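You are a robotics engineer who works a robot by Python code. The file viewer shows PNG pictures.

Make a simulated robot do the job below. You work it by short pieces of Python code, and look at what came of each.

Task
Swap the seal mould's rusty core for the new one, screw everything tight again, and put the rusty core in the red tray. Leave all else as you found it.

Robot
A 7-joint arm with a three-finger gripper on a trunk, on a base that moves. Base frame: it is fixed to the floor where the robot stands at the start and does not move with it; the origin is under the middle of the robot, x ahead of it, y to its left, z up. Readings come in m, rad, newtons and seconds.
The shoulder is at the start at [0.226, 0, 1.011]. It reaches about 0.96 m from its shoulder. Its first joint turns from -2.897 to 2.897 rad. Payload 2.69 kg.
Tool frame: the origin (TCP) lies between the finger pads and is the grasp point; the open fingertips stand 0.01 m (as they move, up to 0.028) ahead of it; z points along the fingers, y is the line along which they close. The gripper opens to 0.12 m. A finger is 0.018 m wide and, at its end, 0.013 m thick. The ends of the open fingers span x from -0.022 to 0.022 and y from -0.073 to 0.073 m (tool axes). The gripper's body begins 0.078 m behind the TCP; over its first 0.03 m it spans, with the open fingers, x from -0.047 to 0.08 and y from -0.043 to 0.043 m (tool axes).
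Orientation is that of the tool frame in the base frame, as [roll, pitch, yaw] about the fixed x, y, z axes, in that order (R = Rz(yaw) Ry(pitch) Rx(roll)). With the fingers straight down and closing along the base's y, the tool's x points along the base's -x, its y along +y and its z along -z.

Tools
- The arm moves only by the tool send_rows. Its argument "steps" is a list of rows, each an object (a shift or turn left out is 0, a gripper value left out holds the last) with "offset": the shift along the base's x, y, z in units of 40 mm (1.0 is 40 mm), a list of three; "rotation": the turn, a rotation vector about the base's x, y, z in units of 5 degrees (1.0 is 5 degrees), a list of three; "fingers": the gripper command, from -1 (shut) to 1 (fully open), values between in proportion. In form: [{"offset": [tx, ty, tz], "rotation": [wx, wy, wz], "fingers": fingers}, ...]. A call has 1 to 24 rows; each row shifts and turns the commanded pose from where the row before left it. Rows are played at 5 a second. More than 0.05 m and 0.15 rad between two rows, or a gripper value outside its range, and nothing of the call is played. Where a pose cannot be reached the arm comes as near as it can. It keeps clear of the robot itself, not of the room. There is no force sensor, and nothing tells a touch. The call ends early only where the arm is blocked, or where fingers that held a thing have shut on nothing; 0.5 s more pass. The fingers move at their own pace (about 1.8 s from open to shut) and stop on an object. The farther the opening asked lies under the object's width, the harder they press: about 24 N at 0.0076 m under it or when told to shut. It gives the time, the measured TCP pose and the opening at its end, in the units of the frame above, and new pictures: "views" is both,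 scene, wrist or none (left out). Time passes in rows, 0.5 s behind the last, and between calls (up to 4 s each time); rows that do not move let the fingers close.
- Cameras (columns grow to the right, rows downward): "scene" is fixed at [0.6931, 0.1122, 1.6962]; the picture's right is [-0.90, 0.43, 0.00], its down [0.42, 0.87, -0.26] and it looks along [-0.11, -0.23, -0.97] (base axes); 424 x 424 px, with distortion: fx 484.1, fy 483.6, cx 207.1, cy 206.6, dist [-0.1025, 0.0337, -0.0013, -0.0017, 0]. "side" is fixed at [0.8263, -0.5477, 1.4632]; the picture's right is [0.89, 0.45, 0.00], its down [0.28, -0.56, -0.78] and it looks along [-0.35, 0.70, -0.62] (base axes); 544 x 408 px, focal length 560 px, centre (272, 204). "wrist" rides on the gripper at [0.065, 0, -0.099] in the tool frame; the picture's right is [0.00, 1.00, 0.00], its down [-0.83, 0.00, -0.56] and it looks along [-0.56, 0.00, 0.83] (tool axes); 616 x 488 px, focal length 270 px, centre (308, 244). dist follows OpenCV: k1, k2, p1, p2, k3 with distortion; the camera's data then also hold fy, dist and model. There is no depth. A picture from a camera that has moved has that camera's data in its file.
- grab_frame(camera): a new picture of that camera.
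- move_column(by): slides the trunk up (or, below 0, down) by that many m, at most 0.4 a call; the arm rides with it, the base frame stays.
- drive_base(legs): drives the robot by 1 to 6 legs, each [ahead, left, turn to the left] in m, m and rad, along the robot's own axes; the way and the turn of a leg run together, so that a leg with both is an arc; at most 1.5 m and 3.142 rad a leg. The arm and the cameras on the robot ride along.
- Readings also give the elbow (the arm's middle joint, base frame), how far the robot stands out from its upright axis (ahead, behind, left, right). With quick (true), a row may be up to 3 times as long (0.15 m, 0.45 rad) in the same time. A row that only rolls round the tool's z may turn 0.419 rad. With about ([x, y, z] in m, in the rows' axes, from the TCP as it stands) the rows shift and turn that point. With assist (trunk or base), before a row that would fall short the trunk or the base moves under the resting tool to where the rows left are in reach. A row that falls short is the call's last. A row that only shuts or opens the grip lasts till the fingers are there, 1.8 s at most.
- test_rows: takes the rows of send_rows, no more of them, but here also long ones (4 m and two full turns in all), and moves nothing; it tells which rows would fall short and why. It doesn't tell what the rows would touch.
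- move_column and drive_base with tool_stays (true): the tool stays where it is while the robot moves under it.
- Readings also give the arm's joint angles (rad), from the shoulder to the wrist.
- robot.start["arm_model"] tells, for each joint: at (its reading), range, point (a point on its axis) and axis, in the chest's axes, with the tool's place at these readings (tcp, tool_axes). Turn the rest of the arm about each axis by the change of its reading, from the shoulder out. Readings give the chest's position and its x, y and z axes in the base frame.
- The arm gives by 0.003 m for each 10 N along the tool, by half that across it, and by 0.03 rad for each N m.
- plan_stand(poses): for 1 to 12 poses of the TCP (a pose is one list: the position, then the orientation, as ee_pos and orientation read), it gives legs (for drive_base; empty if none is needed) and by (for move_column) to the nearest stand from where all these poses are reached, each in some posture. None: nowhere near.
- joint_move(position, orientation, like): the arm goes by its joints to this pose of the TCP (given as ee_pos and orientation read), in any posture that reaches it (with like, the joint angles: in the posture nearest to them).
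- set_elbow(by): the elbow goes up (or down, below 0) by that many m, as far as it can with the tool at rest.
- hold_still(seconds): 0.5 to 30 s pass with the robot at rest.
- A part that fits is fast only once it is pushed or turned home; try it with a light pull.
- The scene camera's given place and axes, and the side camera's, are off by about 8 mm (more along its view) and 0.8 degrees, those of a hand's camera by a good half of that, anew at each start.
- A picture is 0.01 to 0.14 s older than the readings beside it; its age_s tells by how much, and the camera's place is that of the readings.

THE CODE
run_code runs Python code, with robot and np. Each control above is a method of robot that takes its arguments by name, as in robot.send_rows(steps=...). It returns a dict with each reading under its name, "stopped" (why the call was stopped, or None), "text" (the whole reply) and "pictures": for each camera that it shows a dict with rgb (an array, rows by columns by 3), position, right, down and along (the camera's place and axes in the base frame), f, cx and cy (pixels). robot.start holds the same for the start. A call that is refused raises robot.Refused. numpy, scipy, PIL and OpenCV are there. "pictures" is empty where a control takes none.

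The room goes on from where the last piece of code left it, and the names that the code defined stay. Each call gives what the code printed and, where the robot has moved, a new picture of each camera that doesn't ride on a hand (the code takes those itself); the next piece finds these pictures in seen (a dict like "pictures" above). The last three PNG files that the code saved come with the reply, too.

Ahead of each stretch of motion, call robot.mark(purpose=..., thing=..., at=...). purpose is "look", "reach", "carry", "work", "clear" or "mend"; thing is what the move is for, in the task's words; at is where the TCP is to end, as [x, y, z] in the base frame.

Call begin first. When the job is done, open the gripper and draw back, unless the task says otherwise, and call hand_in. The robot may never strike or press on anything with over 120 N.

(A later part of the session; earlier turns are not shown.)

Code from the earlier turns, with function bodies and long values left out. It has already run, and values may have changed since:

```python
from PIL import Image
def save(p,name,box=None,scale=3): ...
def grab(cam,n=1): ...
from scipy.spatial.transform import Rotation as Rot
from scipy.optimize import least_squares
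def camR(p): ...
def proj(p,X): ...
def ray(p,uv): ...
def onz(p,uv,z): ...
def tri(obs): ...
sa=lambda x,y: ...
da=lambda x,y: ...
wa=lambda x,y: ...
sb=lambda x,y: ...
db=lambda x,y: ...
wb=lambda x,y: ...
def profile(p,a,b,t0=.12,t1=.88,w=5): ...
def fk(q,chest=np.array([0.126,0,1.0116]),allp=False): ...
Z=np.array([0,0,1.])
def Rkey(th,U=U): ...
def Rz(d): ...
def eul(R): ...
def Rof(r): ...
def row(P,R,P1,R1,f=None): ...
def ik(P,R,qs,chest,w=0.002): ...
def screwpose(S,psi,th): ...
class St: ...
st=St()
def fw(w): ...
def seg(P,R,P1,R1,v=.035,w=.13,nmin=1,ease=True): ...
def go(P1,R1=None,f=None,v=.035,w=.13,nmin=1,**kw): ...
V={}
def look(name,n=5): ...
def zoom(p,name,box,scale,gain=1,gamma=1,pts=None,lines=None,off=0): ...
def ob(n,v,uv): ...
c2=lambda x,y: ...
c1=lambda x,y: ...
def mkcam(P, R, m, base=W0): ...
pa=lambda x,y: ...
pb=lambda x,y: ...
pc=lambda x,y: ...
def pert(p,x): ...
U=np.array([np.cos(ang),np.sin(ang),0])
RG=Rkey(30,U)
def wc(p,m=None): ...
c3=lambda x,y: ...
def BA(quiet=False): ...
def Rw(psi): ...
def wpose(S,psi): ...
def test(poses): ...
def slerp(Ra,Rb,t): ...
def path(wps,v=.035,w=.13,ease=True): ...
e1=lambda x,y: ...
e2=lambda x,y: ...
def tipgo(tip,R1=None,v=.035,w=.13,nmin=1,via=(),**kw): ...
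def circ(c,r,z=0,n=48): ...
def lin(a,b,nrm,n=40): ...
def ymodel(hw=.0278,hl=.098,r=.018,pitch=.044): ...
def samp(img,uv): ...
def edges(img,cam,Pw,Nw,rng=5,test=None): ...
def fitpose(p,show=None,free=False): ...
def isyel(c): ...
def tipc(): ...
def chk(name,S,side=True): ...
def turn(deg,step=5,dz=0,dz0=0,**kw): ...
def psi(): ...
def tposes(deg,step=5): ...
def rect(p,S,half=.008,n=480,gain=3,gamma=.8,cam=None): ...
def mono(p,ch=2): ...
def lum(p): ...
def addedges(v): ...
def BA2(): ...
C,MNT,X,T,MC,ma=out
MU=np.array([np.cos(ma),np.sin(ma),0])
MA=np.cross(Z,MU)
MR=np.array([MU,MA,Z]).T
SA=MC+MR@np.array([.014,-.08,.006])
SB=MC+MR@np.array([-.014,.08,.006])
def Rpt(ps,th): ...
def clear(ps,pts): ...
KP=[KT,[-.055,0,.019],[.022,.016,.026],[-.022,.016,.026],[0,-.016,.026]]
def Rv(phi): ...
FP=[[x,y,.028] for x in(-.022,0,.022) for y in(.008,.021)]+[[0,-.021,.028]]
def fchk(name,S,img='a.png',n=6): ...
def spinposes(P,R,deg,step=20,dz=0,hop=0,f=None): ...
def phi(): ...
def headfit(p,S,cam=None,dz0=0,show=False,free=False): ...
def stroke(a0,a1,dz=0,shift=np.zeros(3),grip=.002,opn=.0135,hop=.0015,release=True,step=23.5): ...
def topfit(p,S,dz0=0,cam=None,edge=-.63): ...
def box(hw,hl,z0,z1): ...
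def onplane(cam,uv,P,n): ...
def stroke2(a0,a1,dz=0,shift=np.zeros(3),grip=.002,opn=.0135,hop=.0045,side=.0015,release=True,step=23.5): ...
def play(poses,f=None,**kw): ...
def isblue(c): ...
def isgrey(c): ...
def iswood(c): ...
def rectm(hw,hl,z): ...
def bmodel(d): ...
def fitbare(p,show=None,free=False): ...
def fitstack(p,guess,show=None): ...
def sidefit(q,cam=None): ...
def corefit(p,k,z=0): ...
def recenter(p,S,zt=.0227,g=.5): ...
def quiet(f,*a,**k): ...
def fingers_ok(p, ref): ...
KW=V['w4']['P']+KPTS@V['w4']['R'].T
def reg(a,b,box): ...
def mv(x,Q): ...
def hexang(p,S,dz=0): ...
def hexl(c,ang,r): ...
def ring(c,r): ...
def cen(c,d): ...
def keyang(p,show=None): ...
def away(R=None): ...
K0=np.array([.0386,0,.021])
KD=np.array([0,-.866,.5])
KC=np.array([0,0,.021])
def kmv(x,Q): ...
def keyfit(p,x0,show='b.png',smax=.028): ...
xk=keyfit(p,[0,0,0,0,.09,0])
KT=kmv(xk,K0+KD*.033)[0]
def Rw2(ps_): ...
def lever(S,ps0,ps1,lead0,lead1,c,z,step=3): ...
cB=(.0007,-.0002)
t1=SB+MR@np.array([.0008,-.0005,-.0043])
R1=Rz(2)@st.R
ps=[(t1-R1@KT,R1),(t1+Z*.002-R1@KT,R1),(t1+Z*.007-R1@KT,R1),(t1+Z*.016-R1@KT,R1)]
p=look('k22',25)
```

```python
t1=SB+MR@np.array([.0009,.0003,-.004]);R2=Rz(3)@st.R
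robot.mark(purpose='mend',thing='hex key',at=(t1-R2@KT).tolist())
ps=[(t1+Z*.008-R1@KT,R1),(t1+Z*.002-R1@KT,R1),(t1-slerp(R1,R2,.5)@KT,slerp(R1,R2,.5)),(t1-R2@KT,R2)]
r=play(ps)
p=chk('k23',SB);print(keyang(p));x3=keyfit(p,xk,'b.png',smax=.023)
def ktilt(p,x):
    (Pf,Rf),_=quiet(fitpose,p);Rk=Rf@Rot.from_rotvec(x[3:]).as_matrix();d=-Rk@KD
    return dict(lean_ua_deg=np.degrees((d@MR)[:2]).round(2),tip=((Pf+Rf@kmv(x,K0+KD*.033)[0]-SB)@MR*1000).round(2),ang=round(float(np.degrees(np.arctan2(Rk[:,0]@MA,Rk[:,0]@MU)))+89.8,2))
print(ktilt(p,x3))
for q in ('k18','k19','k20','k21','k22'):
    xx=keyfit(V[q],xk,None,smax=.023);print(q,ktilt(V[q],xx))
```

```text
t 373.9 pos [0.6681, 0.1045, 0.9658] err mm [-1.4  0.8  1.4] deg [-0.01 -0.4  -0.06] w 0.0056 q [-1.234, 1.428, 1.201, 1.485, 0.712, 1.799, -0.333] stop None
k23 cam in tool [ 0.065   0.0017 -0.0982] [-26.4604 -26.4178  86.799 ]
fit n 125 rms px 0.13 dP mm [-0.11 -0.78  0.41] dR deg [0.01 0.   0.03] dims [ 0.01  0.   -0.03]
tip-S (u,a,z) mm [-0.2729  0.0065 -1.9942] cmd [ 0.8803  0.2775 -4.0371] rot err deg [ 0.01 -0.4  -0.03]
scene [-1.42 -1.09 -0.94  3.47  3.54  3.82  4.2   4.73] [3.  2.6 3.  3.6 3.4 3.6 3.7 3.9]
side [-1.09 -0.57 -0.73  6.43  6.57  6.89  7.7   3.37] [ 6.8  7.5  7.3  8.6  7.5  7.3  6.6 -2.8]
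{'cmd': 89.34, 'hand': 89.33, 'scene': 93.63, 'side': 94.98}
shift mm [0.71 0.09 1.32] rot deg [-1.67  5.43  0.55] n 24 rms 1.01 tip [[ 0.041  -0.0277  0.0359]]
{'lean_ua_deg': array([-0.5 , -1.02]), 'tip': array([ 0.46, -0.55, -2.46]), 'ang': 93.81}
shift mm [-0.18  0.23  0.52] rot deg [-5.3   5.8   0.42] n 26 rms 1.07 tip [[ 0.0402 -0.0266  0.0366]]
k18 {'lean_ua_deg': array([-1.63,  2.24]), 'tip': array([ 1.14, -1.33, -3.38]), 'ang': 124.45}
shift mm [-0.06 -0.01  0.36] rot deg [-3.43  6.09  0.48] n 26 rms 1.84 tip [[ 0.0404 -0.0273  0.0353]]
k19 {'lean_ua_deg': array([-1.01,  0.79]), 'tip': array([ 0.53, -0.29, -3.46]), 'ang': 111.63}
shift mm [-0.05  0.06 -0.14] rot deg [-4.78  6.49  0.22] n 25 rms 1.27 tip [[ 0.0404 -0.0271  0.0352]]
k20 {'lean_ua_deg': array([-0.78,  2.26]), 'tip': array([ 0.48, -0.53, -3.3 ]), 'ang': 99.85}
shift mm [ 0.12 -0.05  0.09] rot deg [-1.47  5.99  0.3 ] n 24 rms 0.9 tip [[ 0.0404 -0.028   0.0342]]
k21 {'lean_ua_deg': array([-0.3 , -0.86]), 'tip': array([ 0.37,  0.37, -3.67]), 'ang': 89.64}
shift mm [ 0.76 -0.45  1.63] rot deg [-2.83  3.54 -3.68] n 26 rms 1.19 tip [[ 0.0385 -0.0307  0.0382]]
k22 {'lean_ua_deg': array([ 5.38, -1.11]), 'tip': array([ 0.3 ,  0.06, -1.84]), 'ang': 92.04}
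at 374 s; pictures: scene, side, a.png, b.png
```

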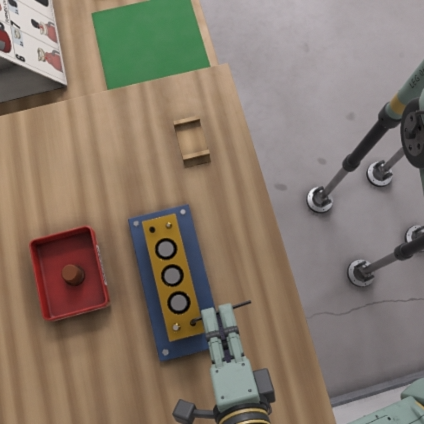

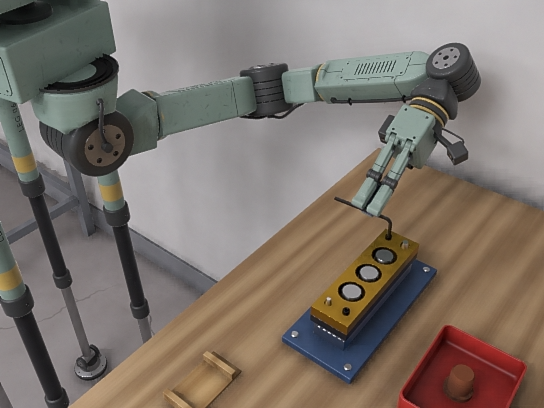

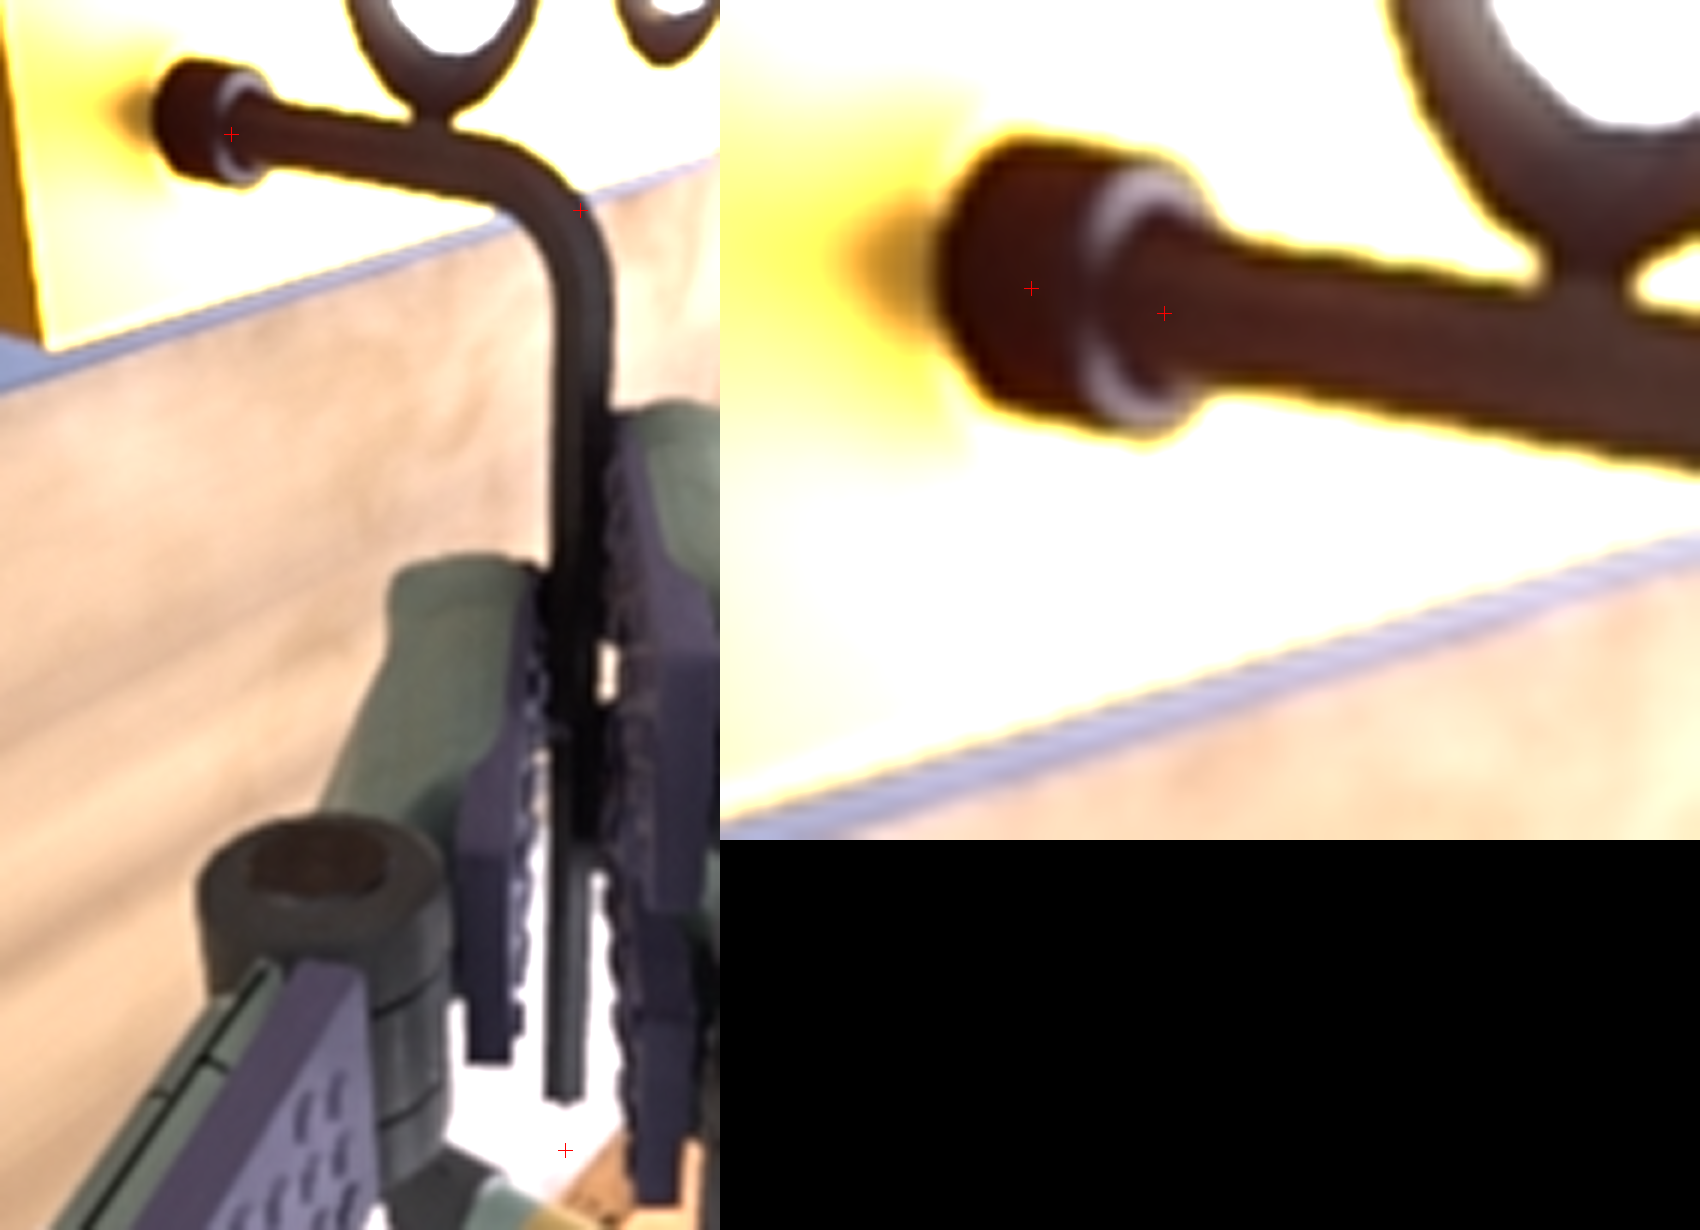

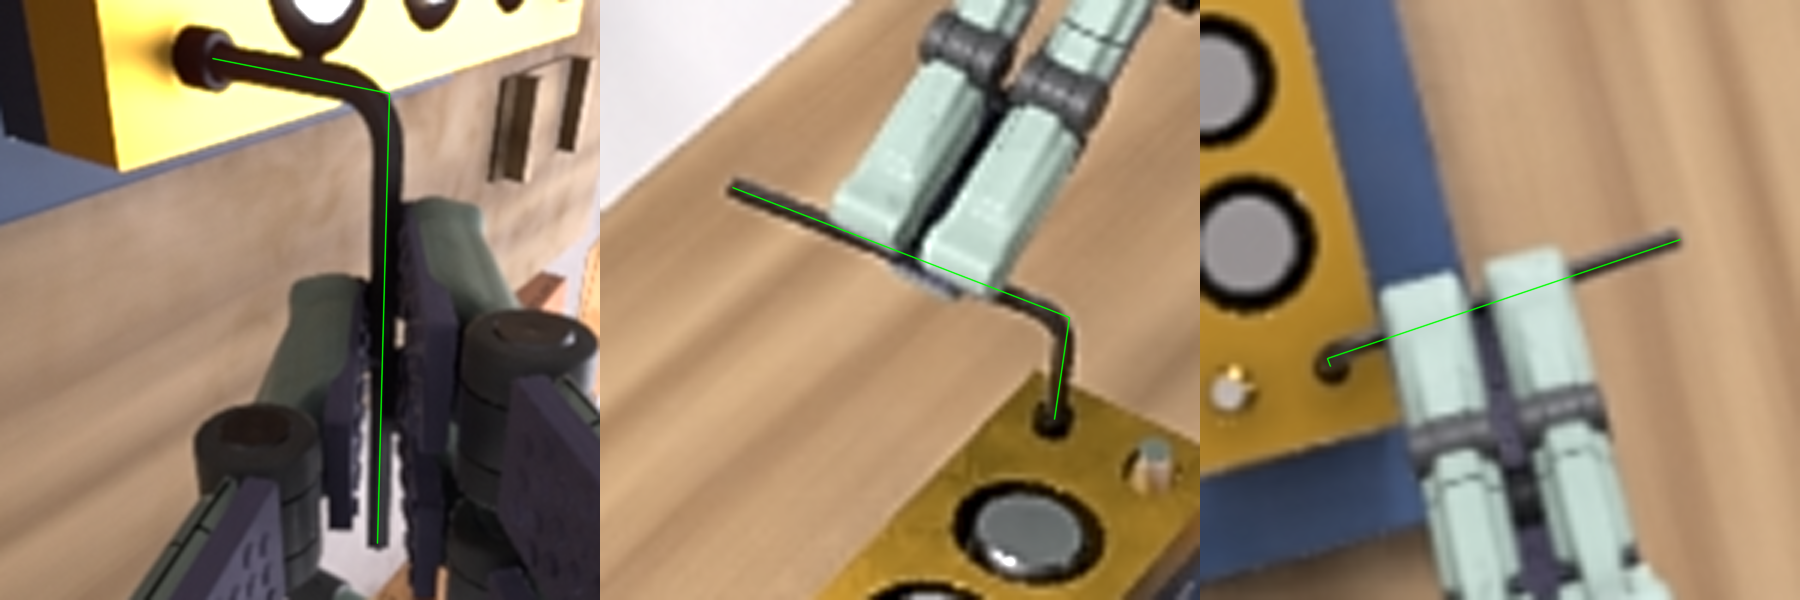

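```python
r=tipgo(tipc()+Z*.0042-MU*.0002,Rz(2)@st.R,nmin=3)
p=chk('k24',SB);print(keyang(p));x3=keyfit(p,x3,None,smax=.023);print(ktilt(p,x3))
```

```text
t 374.8 pos [0.6678, 0.1029, 0.9691] err mm [-0.7  0.4  0.5] deg [-0.02 -0.22 -0.17] w 0.0056 q [-1.251, 1.428, 1.197, 1.508, 0.712, 1.773, -0.361] stop None
k24 cam in tool [ 0.0644 -0.0004 -0.0999] [-26.4314 -26.4888  86.8305]
fit n 151 rms px 0.14 dP mm [-0.04 -0.31 -0.36] dR deg [ 0.04 -0.01 -0.01] dims [ 0.02  0.   -0.04]
tip-S (u,a,z) mm [0.0695 0.0556 0.4312] cmd [0.6497 0.2266 0.1629] rot err deg [ 0.02 -0.24 -0.18]
scene [-1.02 -0.74 -1.1   3.61  3.94  4.21  4.39  4.91] [2.3 3.  3.1 3.8 3.8 3.7 3.5 3.7]
side [-1.   -0.84 -0.21  6.97  7.67  7.37  7.89  8.13] [7.9 8.4 7.3 7.4 7.9 6.6 6.4 5.9]
{'cmd': 91.34, 'hand': 91.17, 'scene': 95.52, 'side': 98.1}
shift mm [0.78 0.07 1.62] rot deg [-0.92  5.26  0.32] n 24 rms 0.88 tip [[ 0.0409 -0.0281  0.036 ]]
{'lean_ua_deg': array([ 0.02, -1.72]), 'tip': array([ 0.7 , -0.32, -0.38]), 'ang': 95.62}
at 375 s; pictures: scene, side, a.png
```

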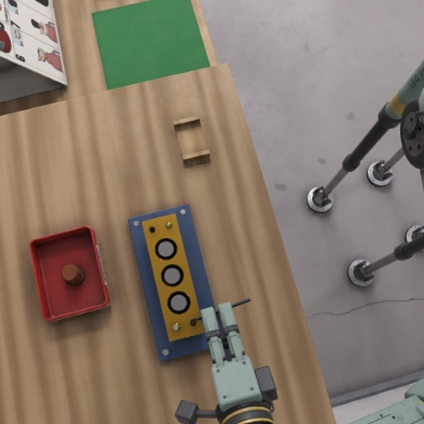

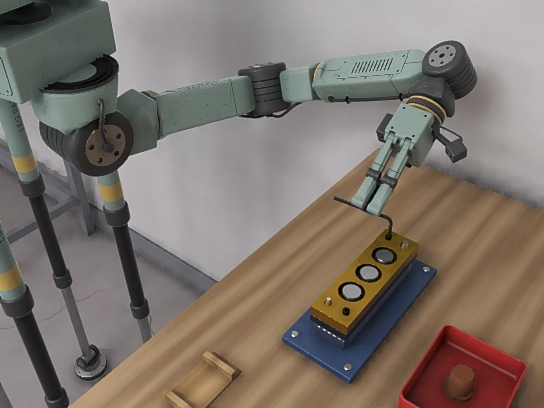

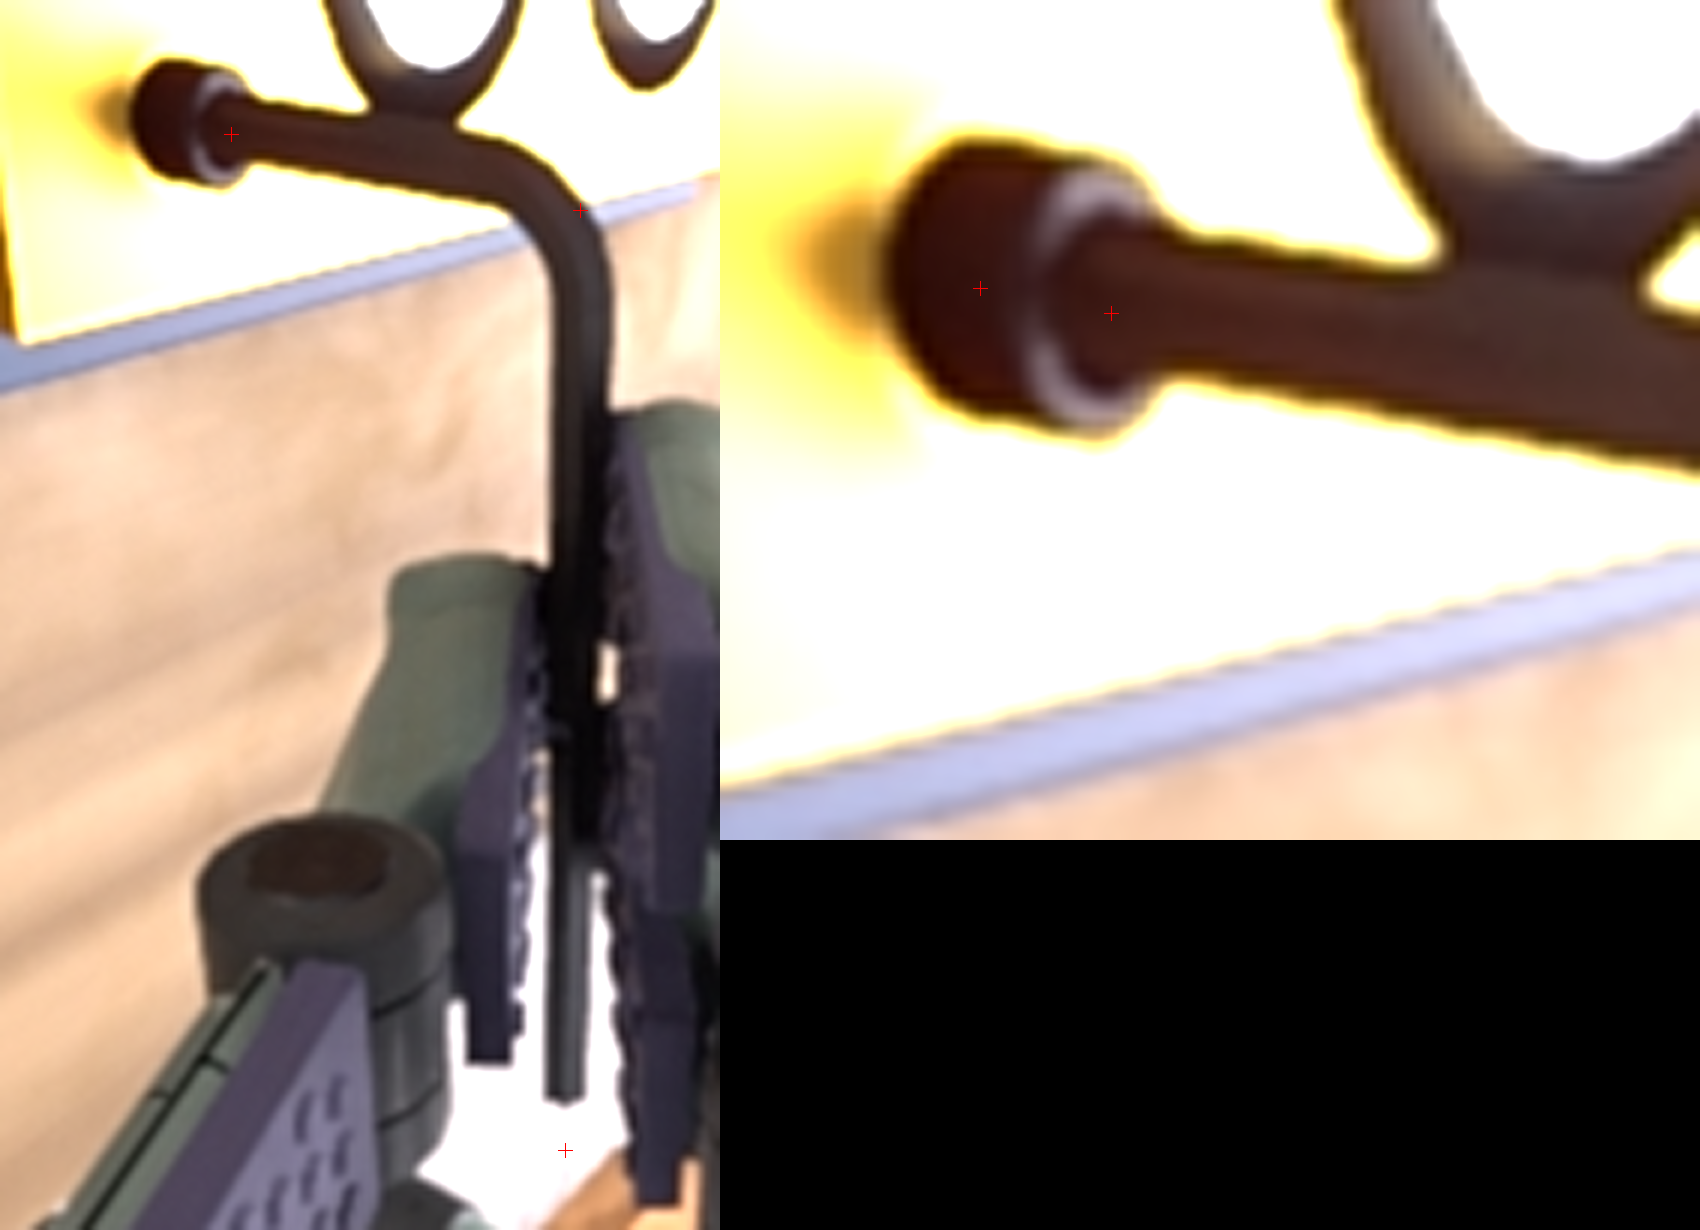

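```python
robot.mark(purpose='clear',thing='second screw',at=(st.P+Z*.012).tolist())
r=play([(st.P+Z*.004,st.R),(st.P+Z*.012,st.R)])
p=chk('k25',SB);p=look('k25',30);fitpose(p);print(keyang(p));x4=keyfit(p,x3,None);print(ktilt(p,x4))
print('head rise B now/start',headfit(p,SB),headfit(V['w11'],SB),'A now/start',headfit(V['k13'],SA),headfit(V['w6'],SA))
Image.fromarray(np.hstack([rect(lum(p),SB,gain=2.5),rect(lum(V['w11']),SB,gain=2.5)])).save('b.png')
```

```text
t 375.6 pos [0.6672, 0.1033, 0.9826] err mm [-1.3  0.8  2. ] deg [ 0.09 -0.3  -0.17] w 0.0056 q [-1.244, 1.447, 1.182, 1.501, 0.695, 1.778, -0.375] stop None
k25 cam in tool [ 0.0652 -0.0018 -0.0987] [-26.5062 -26.4463  86.9227]
fit n 151 rms px 0.14 dP mm [ 0.46 -1.17 -0.62] dR deg [ 0.   -0.02 -0.02] dims [ 0.04  0.   -0.04]
tip-S (u,a,z) mm [ 0.1124 -0.3578 13.695 ] cmd [ 0.6497  0.2266 12.1629] rot err deg [ 0.09 -0.32 -0.19]
k25 cam in tool [ 0.0652 -0.0018 -0.0987] [-26.5062 -26.4463  86.9227]
fit n 152 rms px 0.14 dP mm [ 0.45 -1.17 -0.63] dR deg [ 0.   -0.02 -0.02] dims [ 0.04 -0.   -0.04]
scene [-1.13 -0.76 -0.76  3.72  3.93  4.12  4.37  4.9 ] [3.  2.9 3.1 3.8 3.6 3.4 3.3 3.7]
side [-0.67 -0.6  -0.2   6.88  7.24  7.4   3.49  3.86] [ 7.7  8.2  7.2  7.   6.8  6.9 -2.7 -3.3]
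{'cmd': 91.34, 'hand': 91.16, 'scene': 95.44, 'side': 96.09}
shift mm [0.8  0.06 1.76] rot deg [-0.58  5.33  0.37] n 28 rms 0.73 tip [[ 0.041  -0.0281  0.0359]]
{'lean_ua_deg': array([-0.1 , -2.15]), 'tip': array([ 0.79, -0.63, 12.86]), 'ang': 95.62}
head rise B now/start (np.float64(-0.49), 35, array([-1.07,  0.01, -0.  ])) (np.float64(-0.03), 36, array([-0.86,  0.  , -0.  ])) A now/start (np.float64(-0.18), 44, array([-0.79,  0.  , -0.  ])) (np.float64(0.01), 32, array([-0.75, -0.  ,  0.  ]))
at 376 s; pictures: scene, side, a.png, b.png
```

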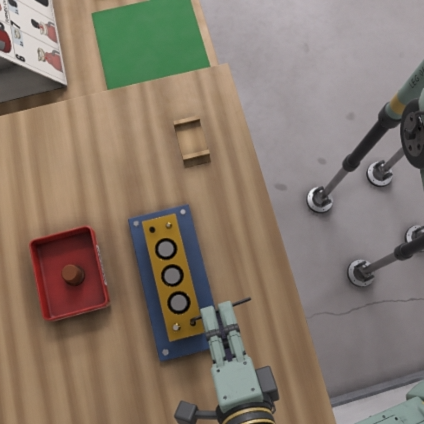

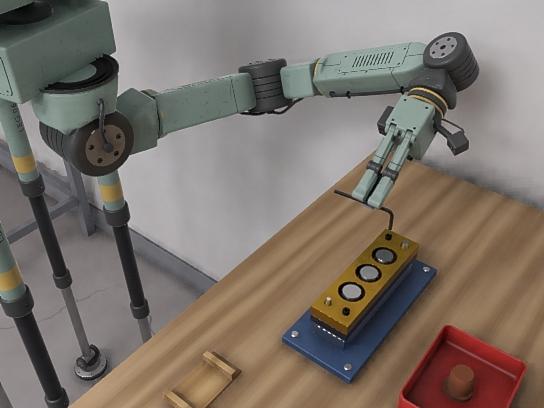

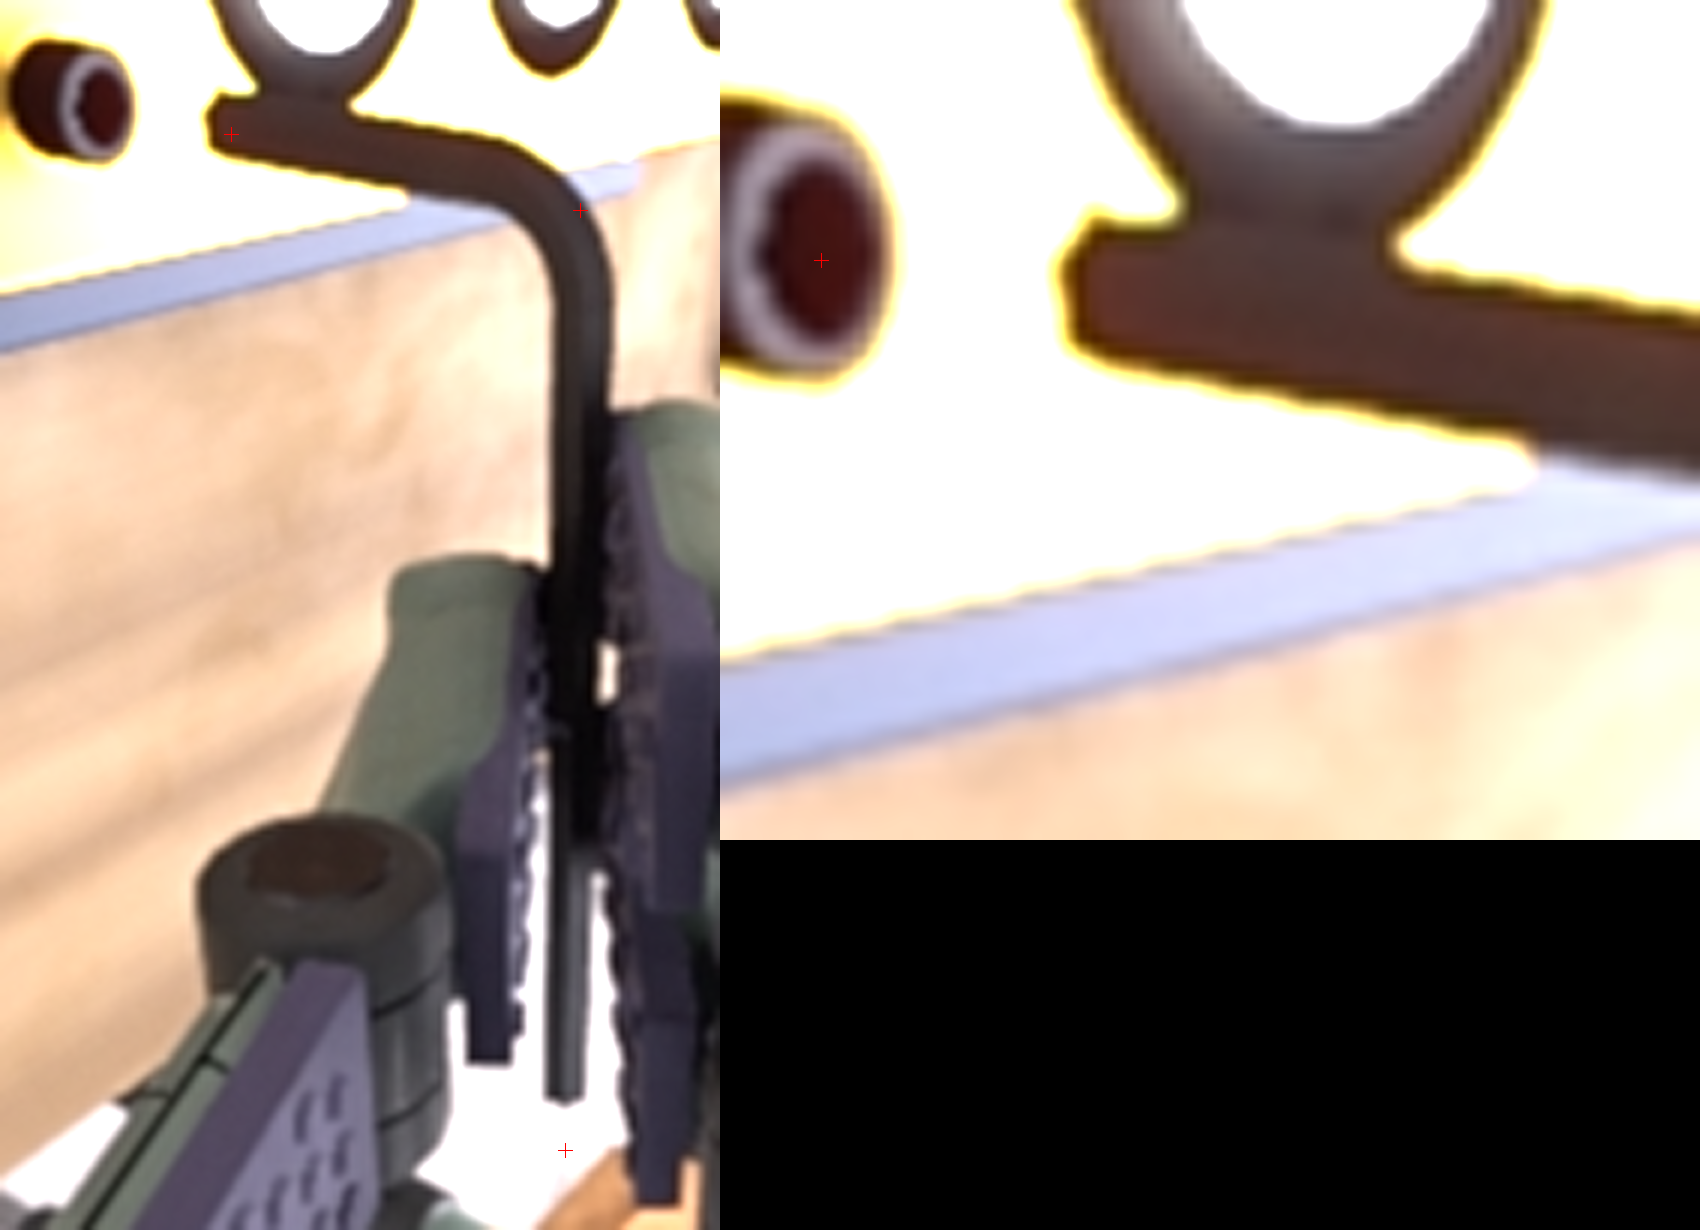

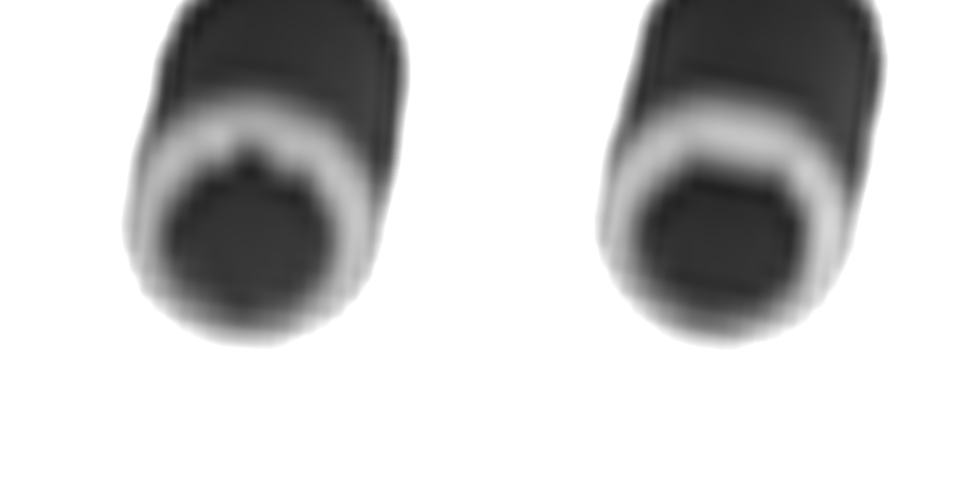

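```python
RK=Rot.from_rotvec(x4[3:]*[0,1,0]).as_matrix();RP=RG@RK.T
PP=V['k1']['Pc']+RG@KC-RP@(KC+x4[:3]*[.6,0,.85])+np.array([0,.0003,.0004])
wps=[([.66,.05,1.002],Rpt(85,-45)),([.63,-.09,.998],Rpt(55,-8)),(PP+[.03,.03,.075],slerp(Rpt(25,18),RP,.4)),(PP+[.004,0,.03],RP),(PP+Z*.006,RP)]
ps=path(wps,.035,.13);print(PP,len(ps),[round(clear([q],list(KP)+list(FP))*1000) for q in ps])
tt=test(ps);print(tt)
if 'every row' in tt and min(clear([q],list(KP)+list(FP)) for q in ps)>.004:
    robot.mark(purpose='carry',thing='hex key',at=PP.tolist())
    r=play(ps)
    p=look('k26',8)
    cam=mkcam(p['P'],p['R'],MNT)
    KN=p['P']+kmv(x4,[K0+KD*.033,K0,[-.0535,0,.021]])@p['R'].T;print((KN-KW)*1000)
    a=zoom(p,None,(215,65,365,300),4,gain=1.5,pts=np.vstack([proj(cam,KW),proj(cam,[X[k] for k in ('r3','r4','r5','r6')])]))
    g=grab('side',8);c=proj(C['side'],KW.mean(0))[0].astype(int)
    b=zoom(g,None,(140,314,260,408),10,gain=1.4,pts=proj(C['side'],np.vstack([KW,KN])))
    Image.fromarray(np.hstack([a,b])).save('a.png')
```

```text
[ 0.5374 -0.216   0.8881] 19 [13, 24, 29, 29, 29, 30, 30, 31, 108, 105, 103, 100, 94, 88, 82, 70, 48, 24, 7]
every row is in reach
t 379.9 pos [0.5356, -0.2167, 0.8948] err mm [-1.9 -0.7  0.8] deg [-0.17 -0.1  -0.13] w 0.0056 q [-0.485, 1.951, 1.377, 2.489, 1.674, 1.609, -0.291] stop None
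k26 cam in tool [ 0.0639  0.0004 -0.0988] [-26.3952 -26.381   87.0053]
[[-0.19   -1.9979  5.2144]
 [-0.0809 -1.9257  7.03  ]
 [ 0.4778 -1.9397  7.1645]]
side noise 1.0854955893289742
at 380 s; pictures: scene, side, a.png
```

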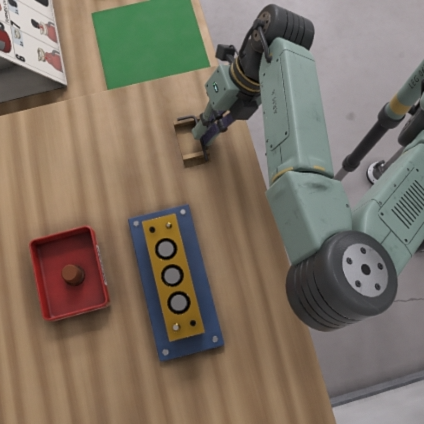

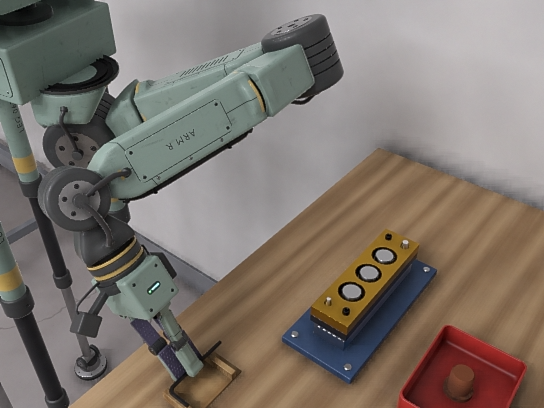

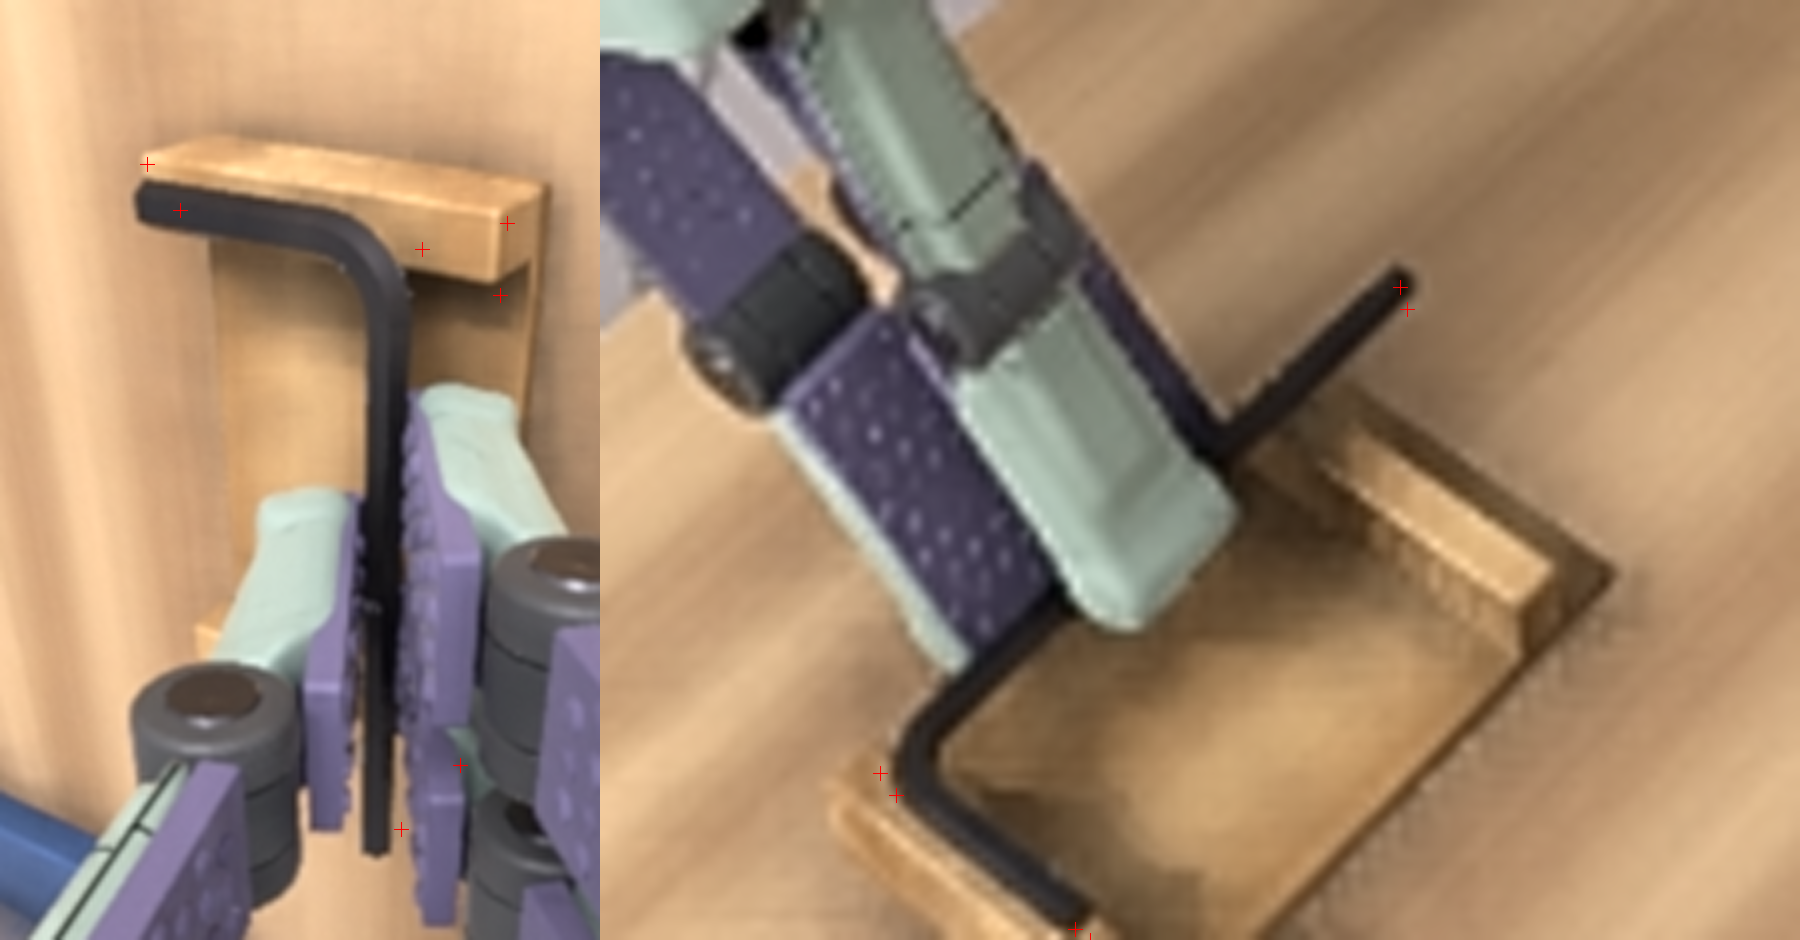

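```python
obs=np.array([[340.5,117.3],[338.8,135.5],[250.8,103.3]]);Xs=np.array([X['r4'],X['r6'],X['r5']])
d=least_squares(lambda d:np.r_[(proj(mkcam(p['P']+d,p['R'],MNT),Xs)-obs).ravel()/.7,d/.0009],np.zeros(3),x_scale=1e-3).x
off=(KN+d-KW)[1:].mean(0);print(d*1000,off*1000)
Pn=st.P-off*[.7,.8,1]+Z*.0002
r=go(Pn,nmin=2)
p=look('k27',8)
Image.fromarray(np.hstack([zoom(q,None,(225,85,365,300),5,gain=1.5) for q in (V['k1'],p)])).save('a.png')
g=grab('side',8);zoom(g,'b.png',(140,314,260,408),9,gain=1.4,pts=proj(C['side'],KW))
```

```text
[-0.5366  1.3257  0.2582] [-0.3381 -0.607   7.3555]
t 380.5 pos [0.5359, -0.2156, 0.8892] err mm [-1.8 -0.1  2.4] deg [-0.31 -0.25 -0.26] w 0.0056 q [-0.482, 1.946, 1.396, 2.494, 1.693, 1.602, -0.302] stop None
k27 cam in tool [ 0.0648  0.0004 -0.0998] [-26.4926 -26.3642  86.8988]
side noise 1.0815151981640558
at 380 s; pictures: scene, side, a.png, b.png
```

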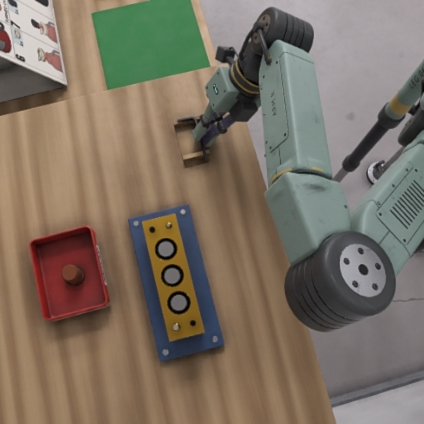

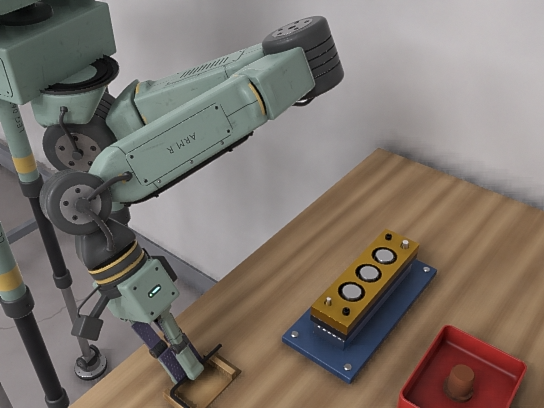

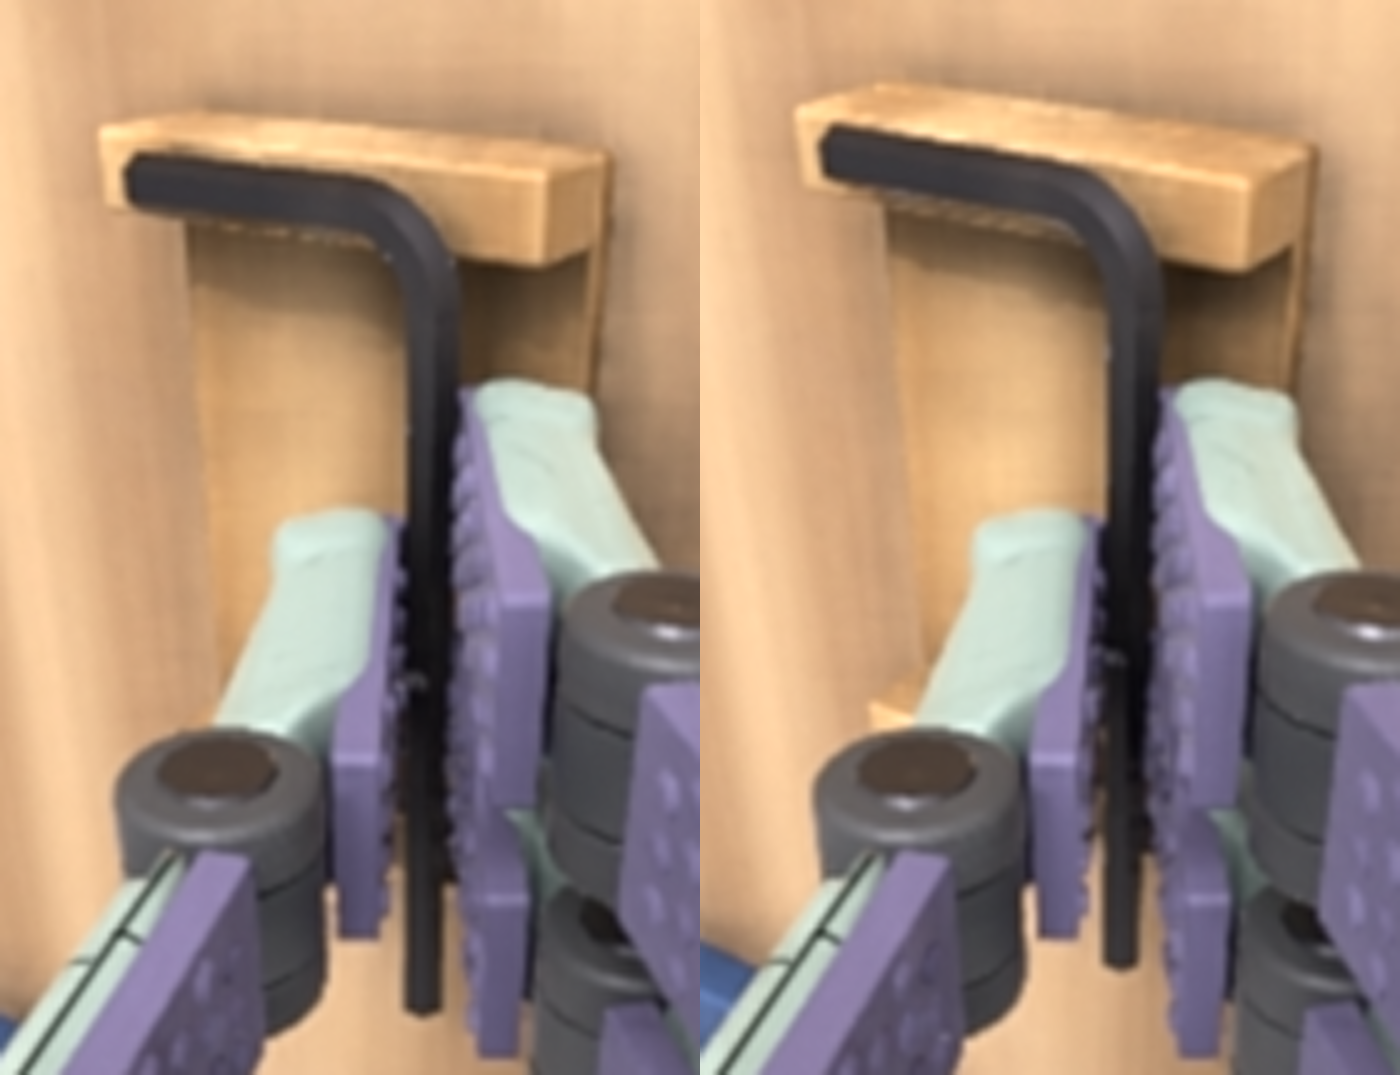

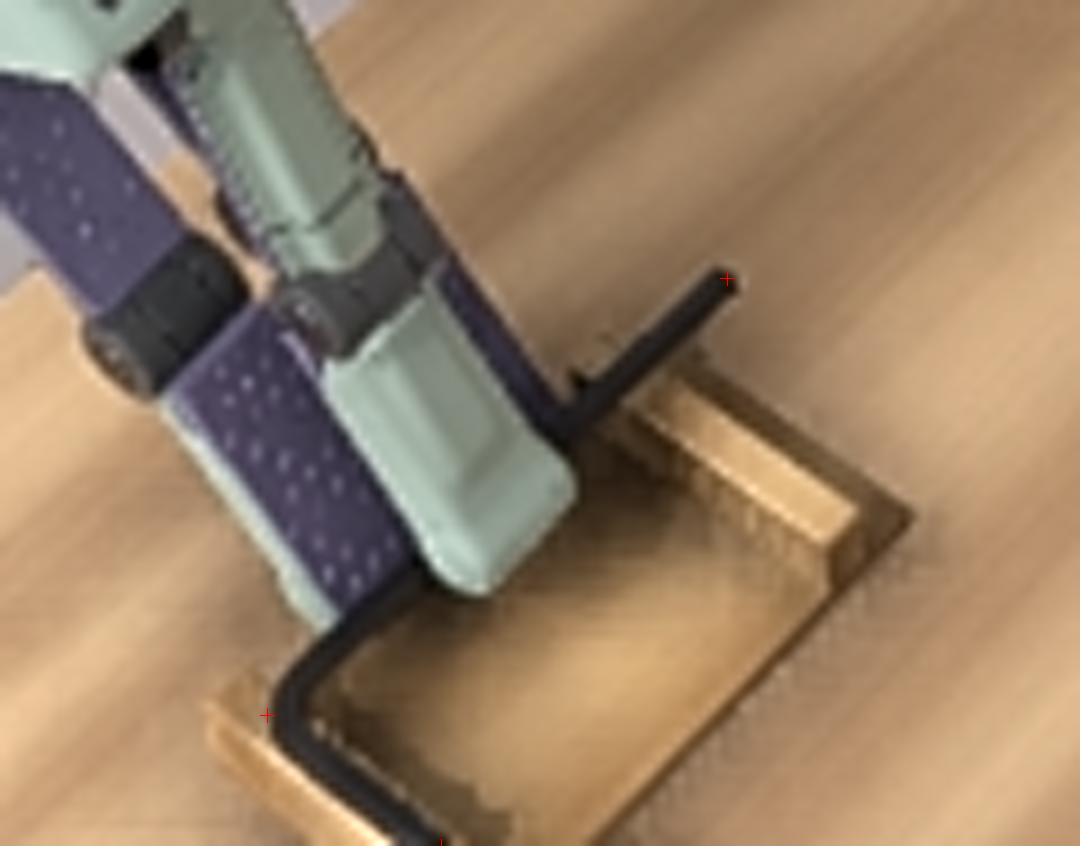

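```python
print(robot.start['ee_pos'],robot.start['orientation'])
P0=st.P+Z*.0005;P1=P0-RP[:,2]*.02;PE=np.array([.47,-.215,1.04]);RE=Rkey(20,U)
ps=[(P0,RP,None),(P0,RP,fw(.016)),(P0-RP[:,2]*.007,RP,None),(P1,RP,None)]
tail=seg(P1,RP,PE,RE);ps+=[(a,b,None if i<1 else 1) for i,(a,b) in enumerate(tail)]+[(PE,RE,1)]*2
tt=test(ps);print(tt)
if 'every row' in tt:
    robot.mark(purpose='clear',thing='hex key',at=PE.tolist())
    r=play(ps)
    gs=grab('scene',12);gd=grab('side',12);p=look('end',6)
    s0=robot.start['pictures']
    print(s0.keys())
    Image.fromarray(np.hstack([zoom(q,None,(0,80,280,400),3,gain=1.3) for q in (s0['scene'],gs)])).save('a.png')
    zoom(gd,'b.png',(150,210,544,408),4,gain=1.4)
    Image.fromarray(p['rgb']).save('c.png')
```

```text
[0.4464, -0.2263, 1.0595] [3.141, 0.0, -3.141]
every row is in reach
t 383.1 pos [0.4696, -0.2142, 1.0413] err mm [-0.4  0.8  1.3] deg [-0.21  0.13 -0.37] w 0.1202 q [-0.518, 2.007, 0.881, 2.3, 1.134, 1.784, -0.161] stop None
scene noise 1.0812685949024898
side noise 1.0820294847763376
end cam in tool [ 0.065   0.0011 -0.1002] [-26.375  -26.5368  86.7963]
dict_keys(['scene', 'wrist', 'side'])
at 383 s; pictures: scene, side, a.png, b.png, c.png
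```

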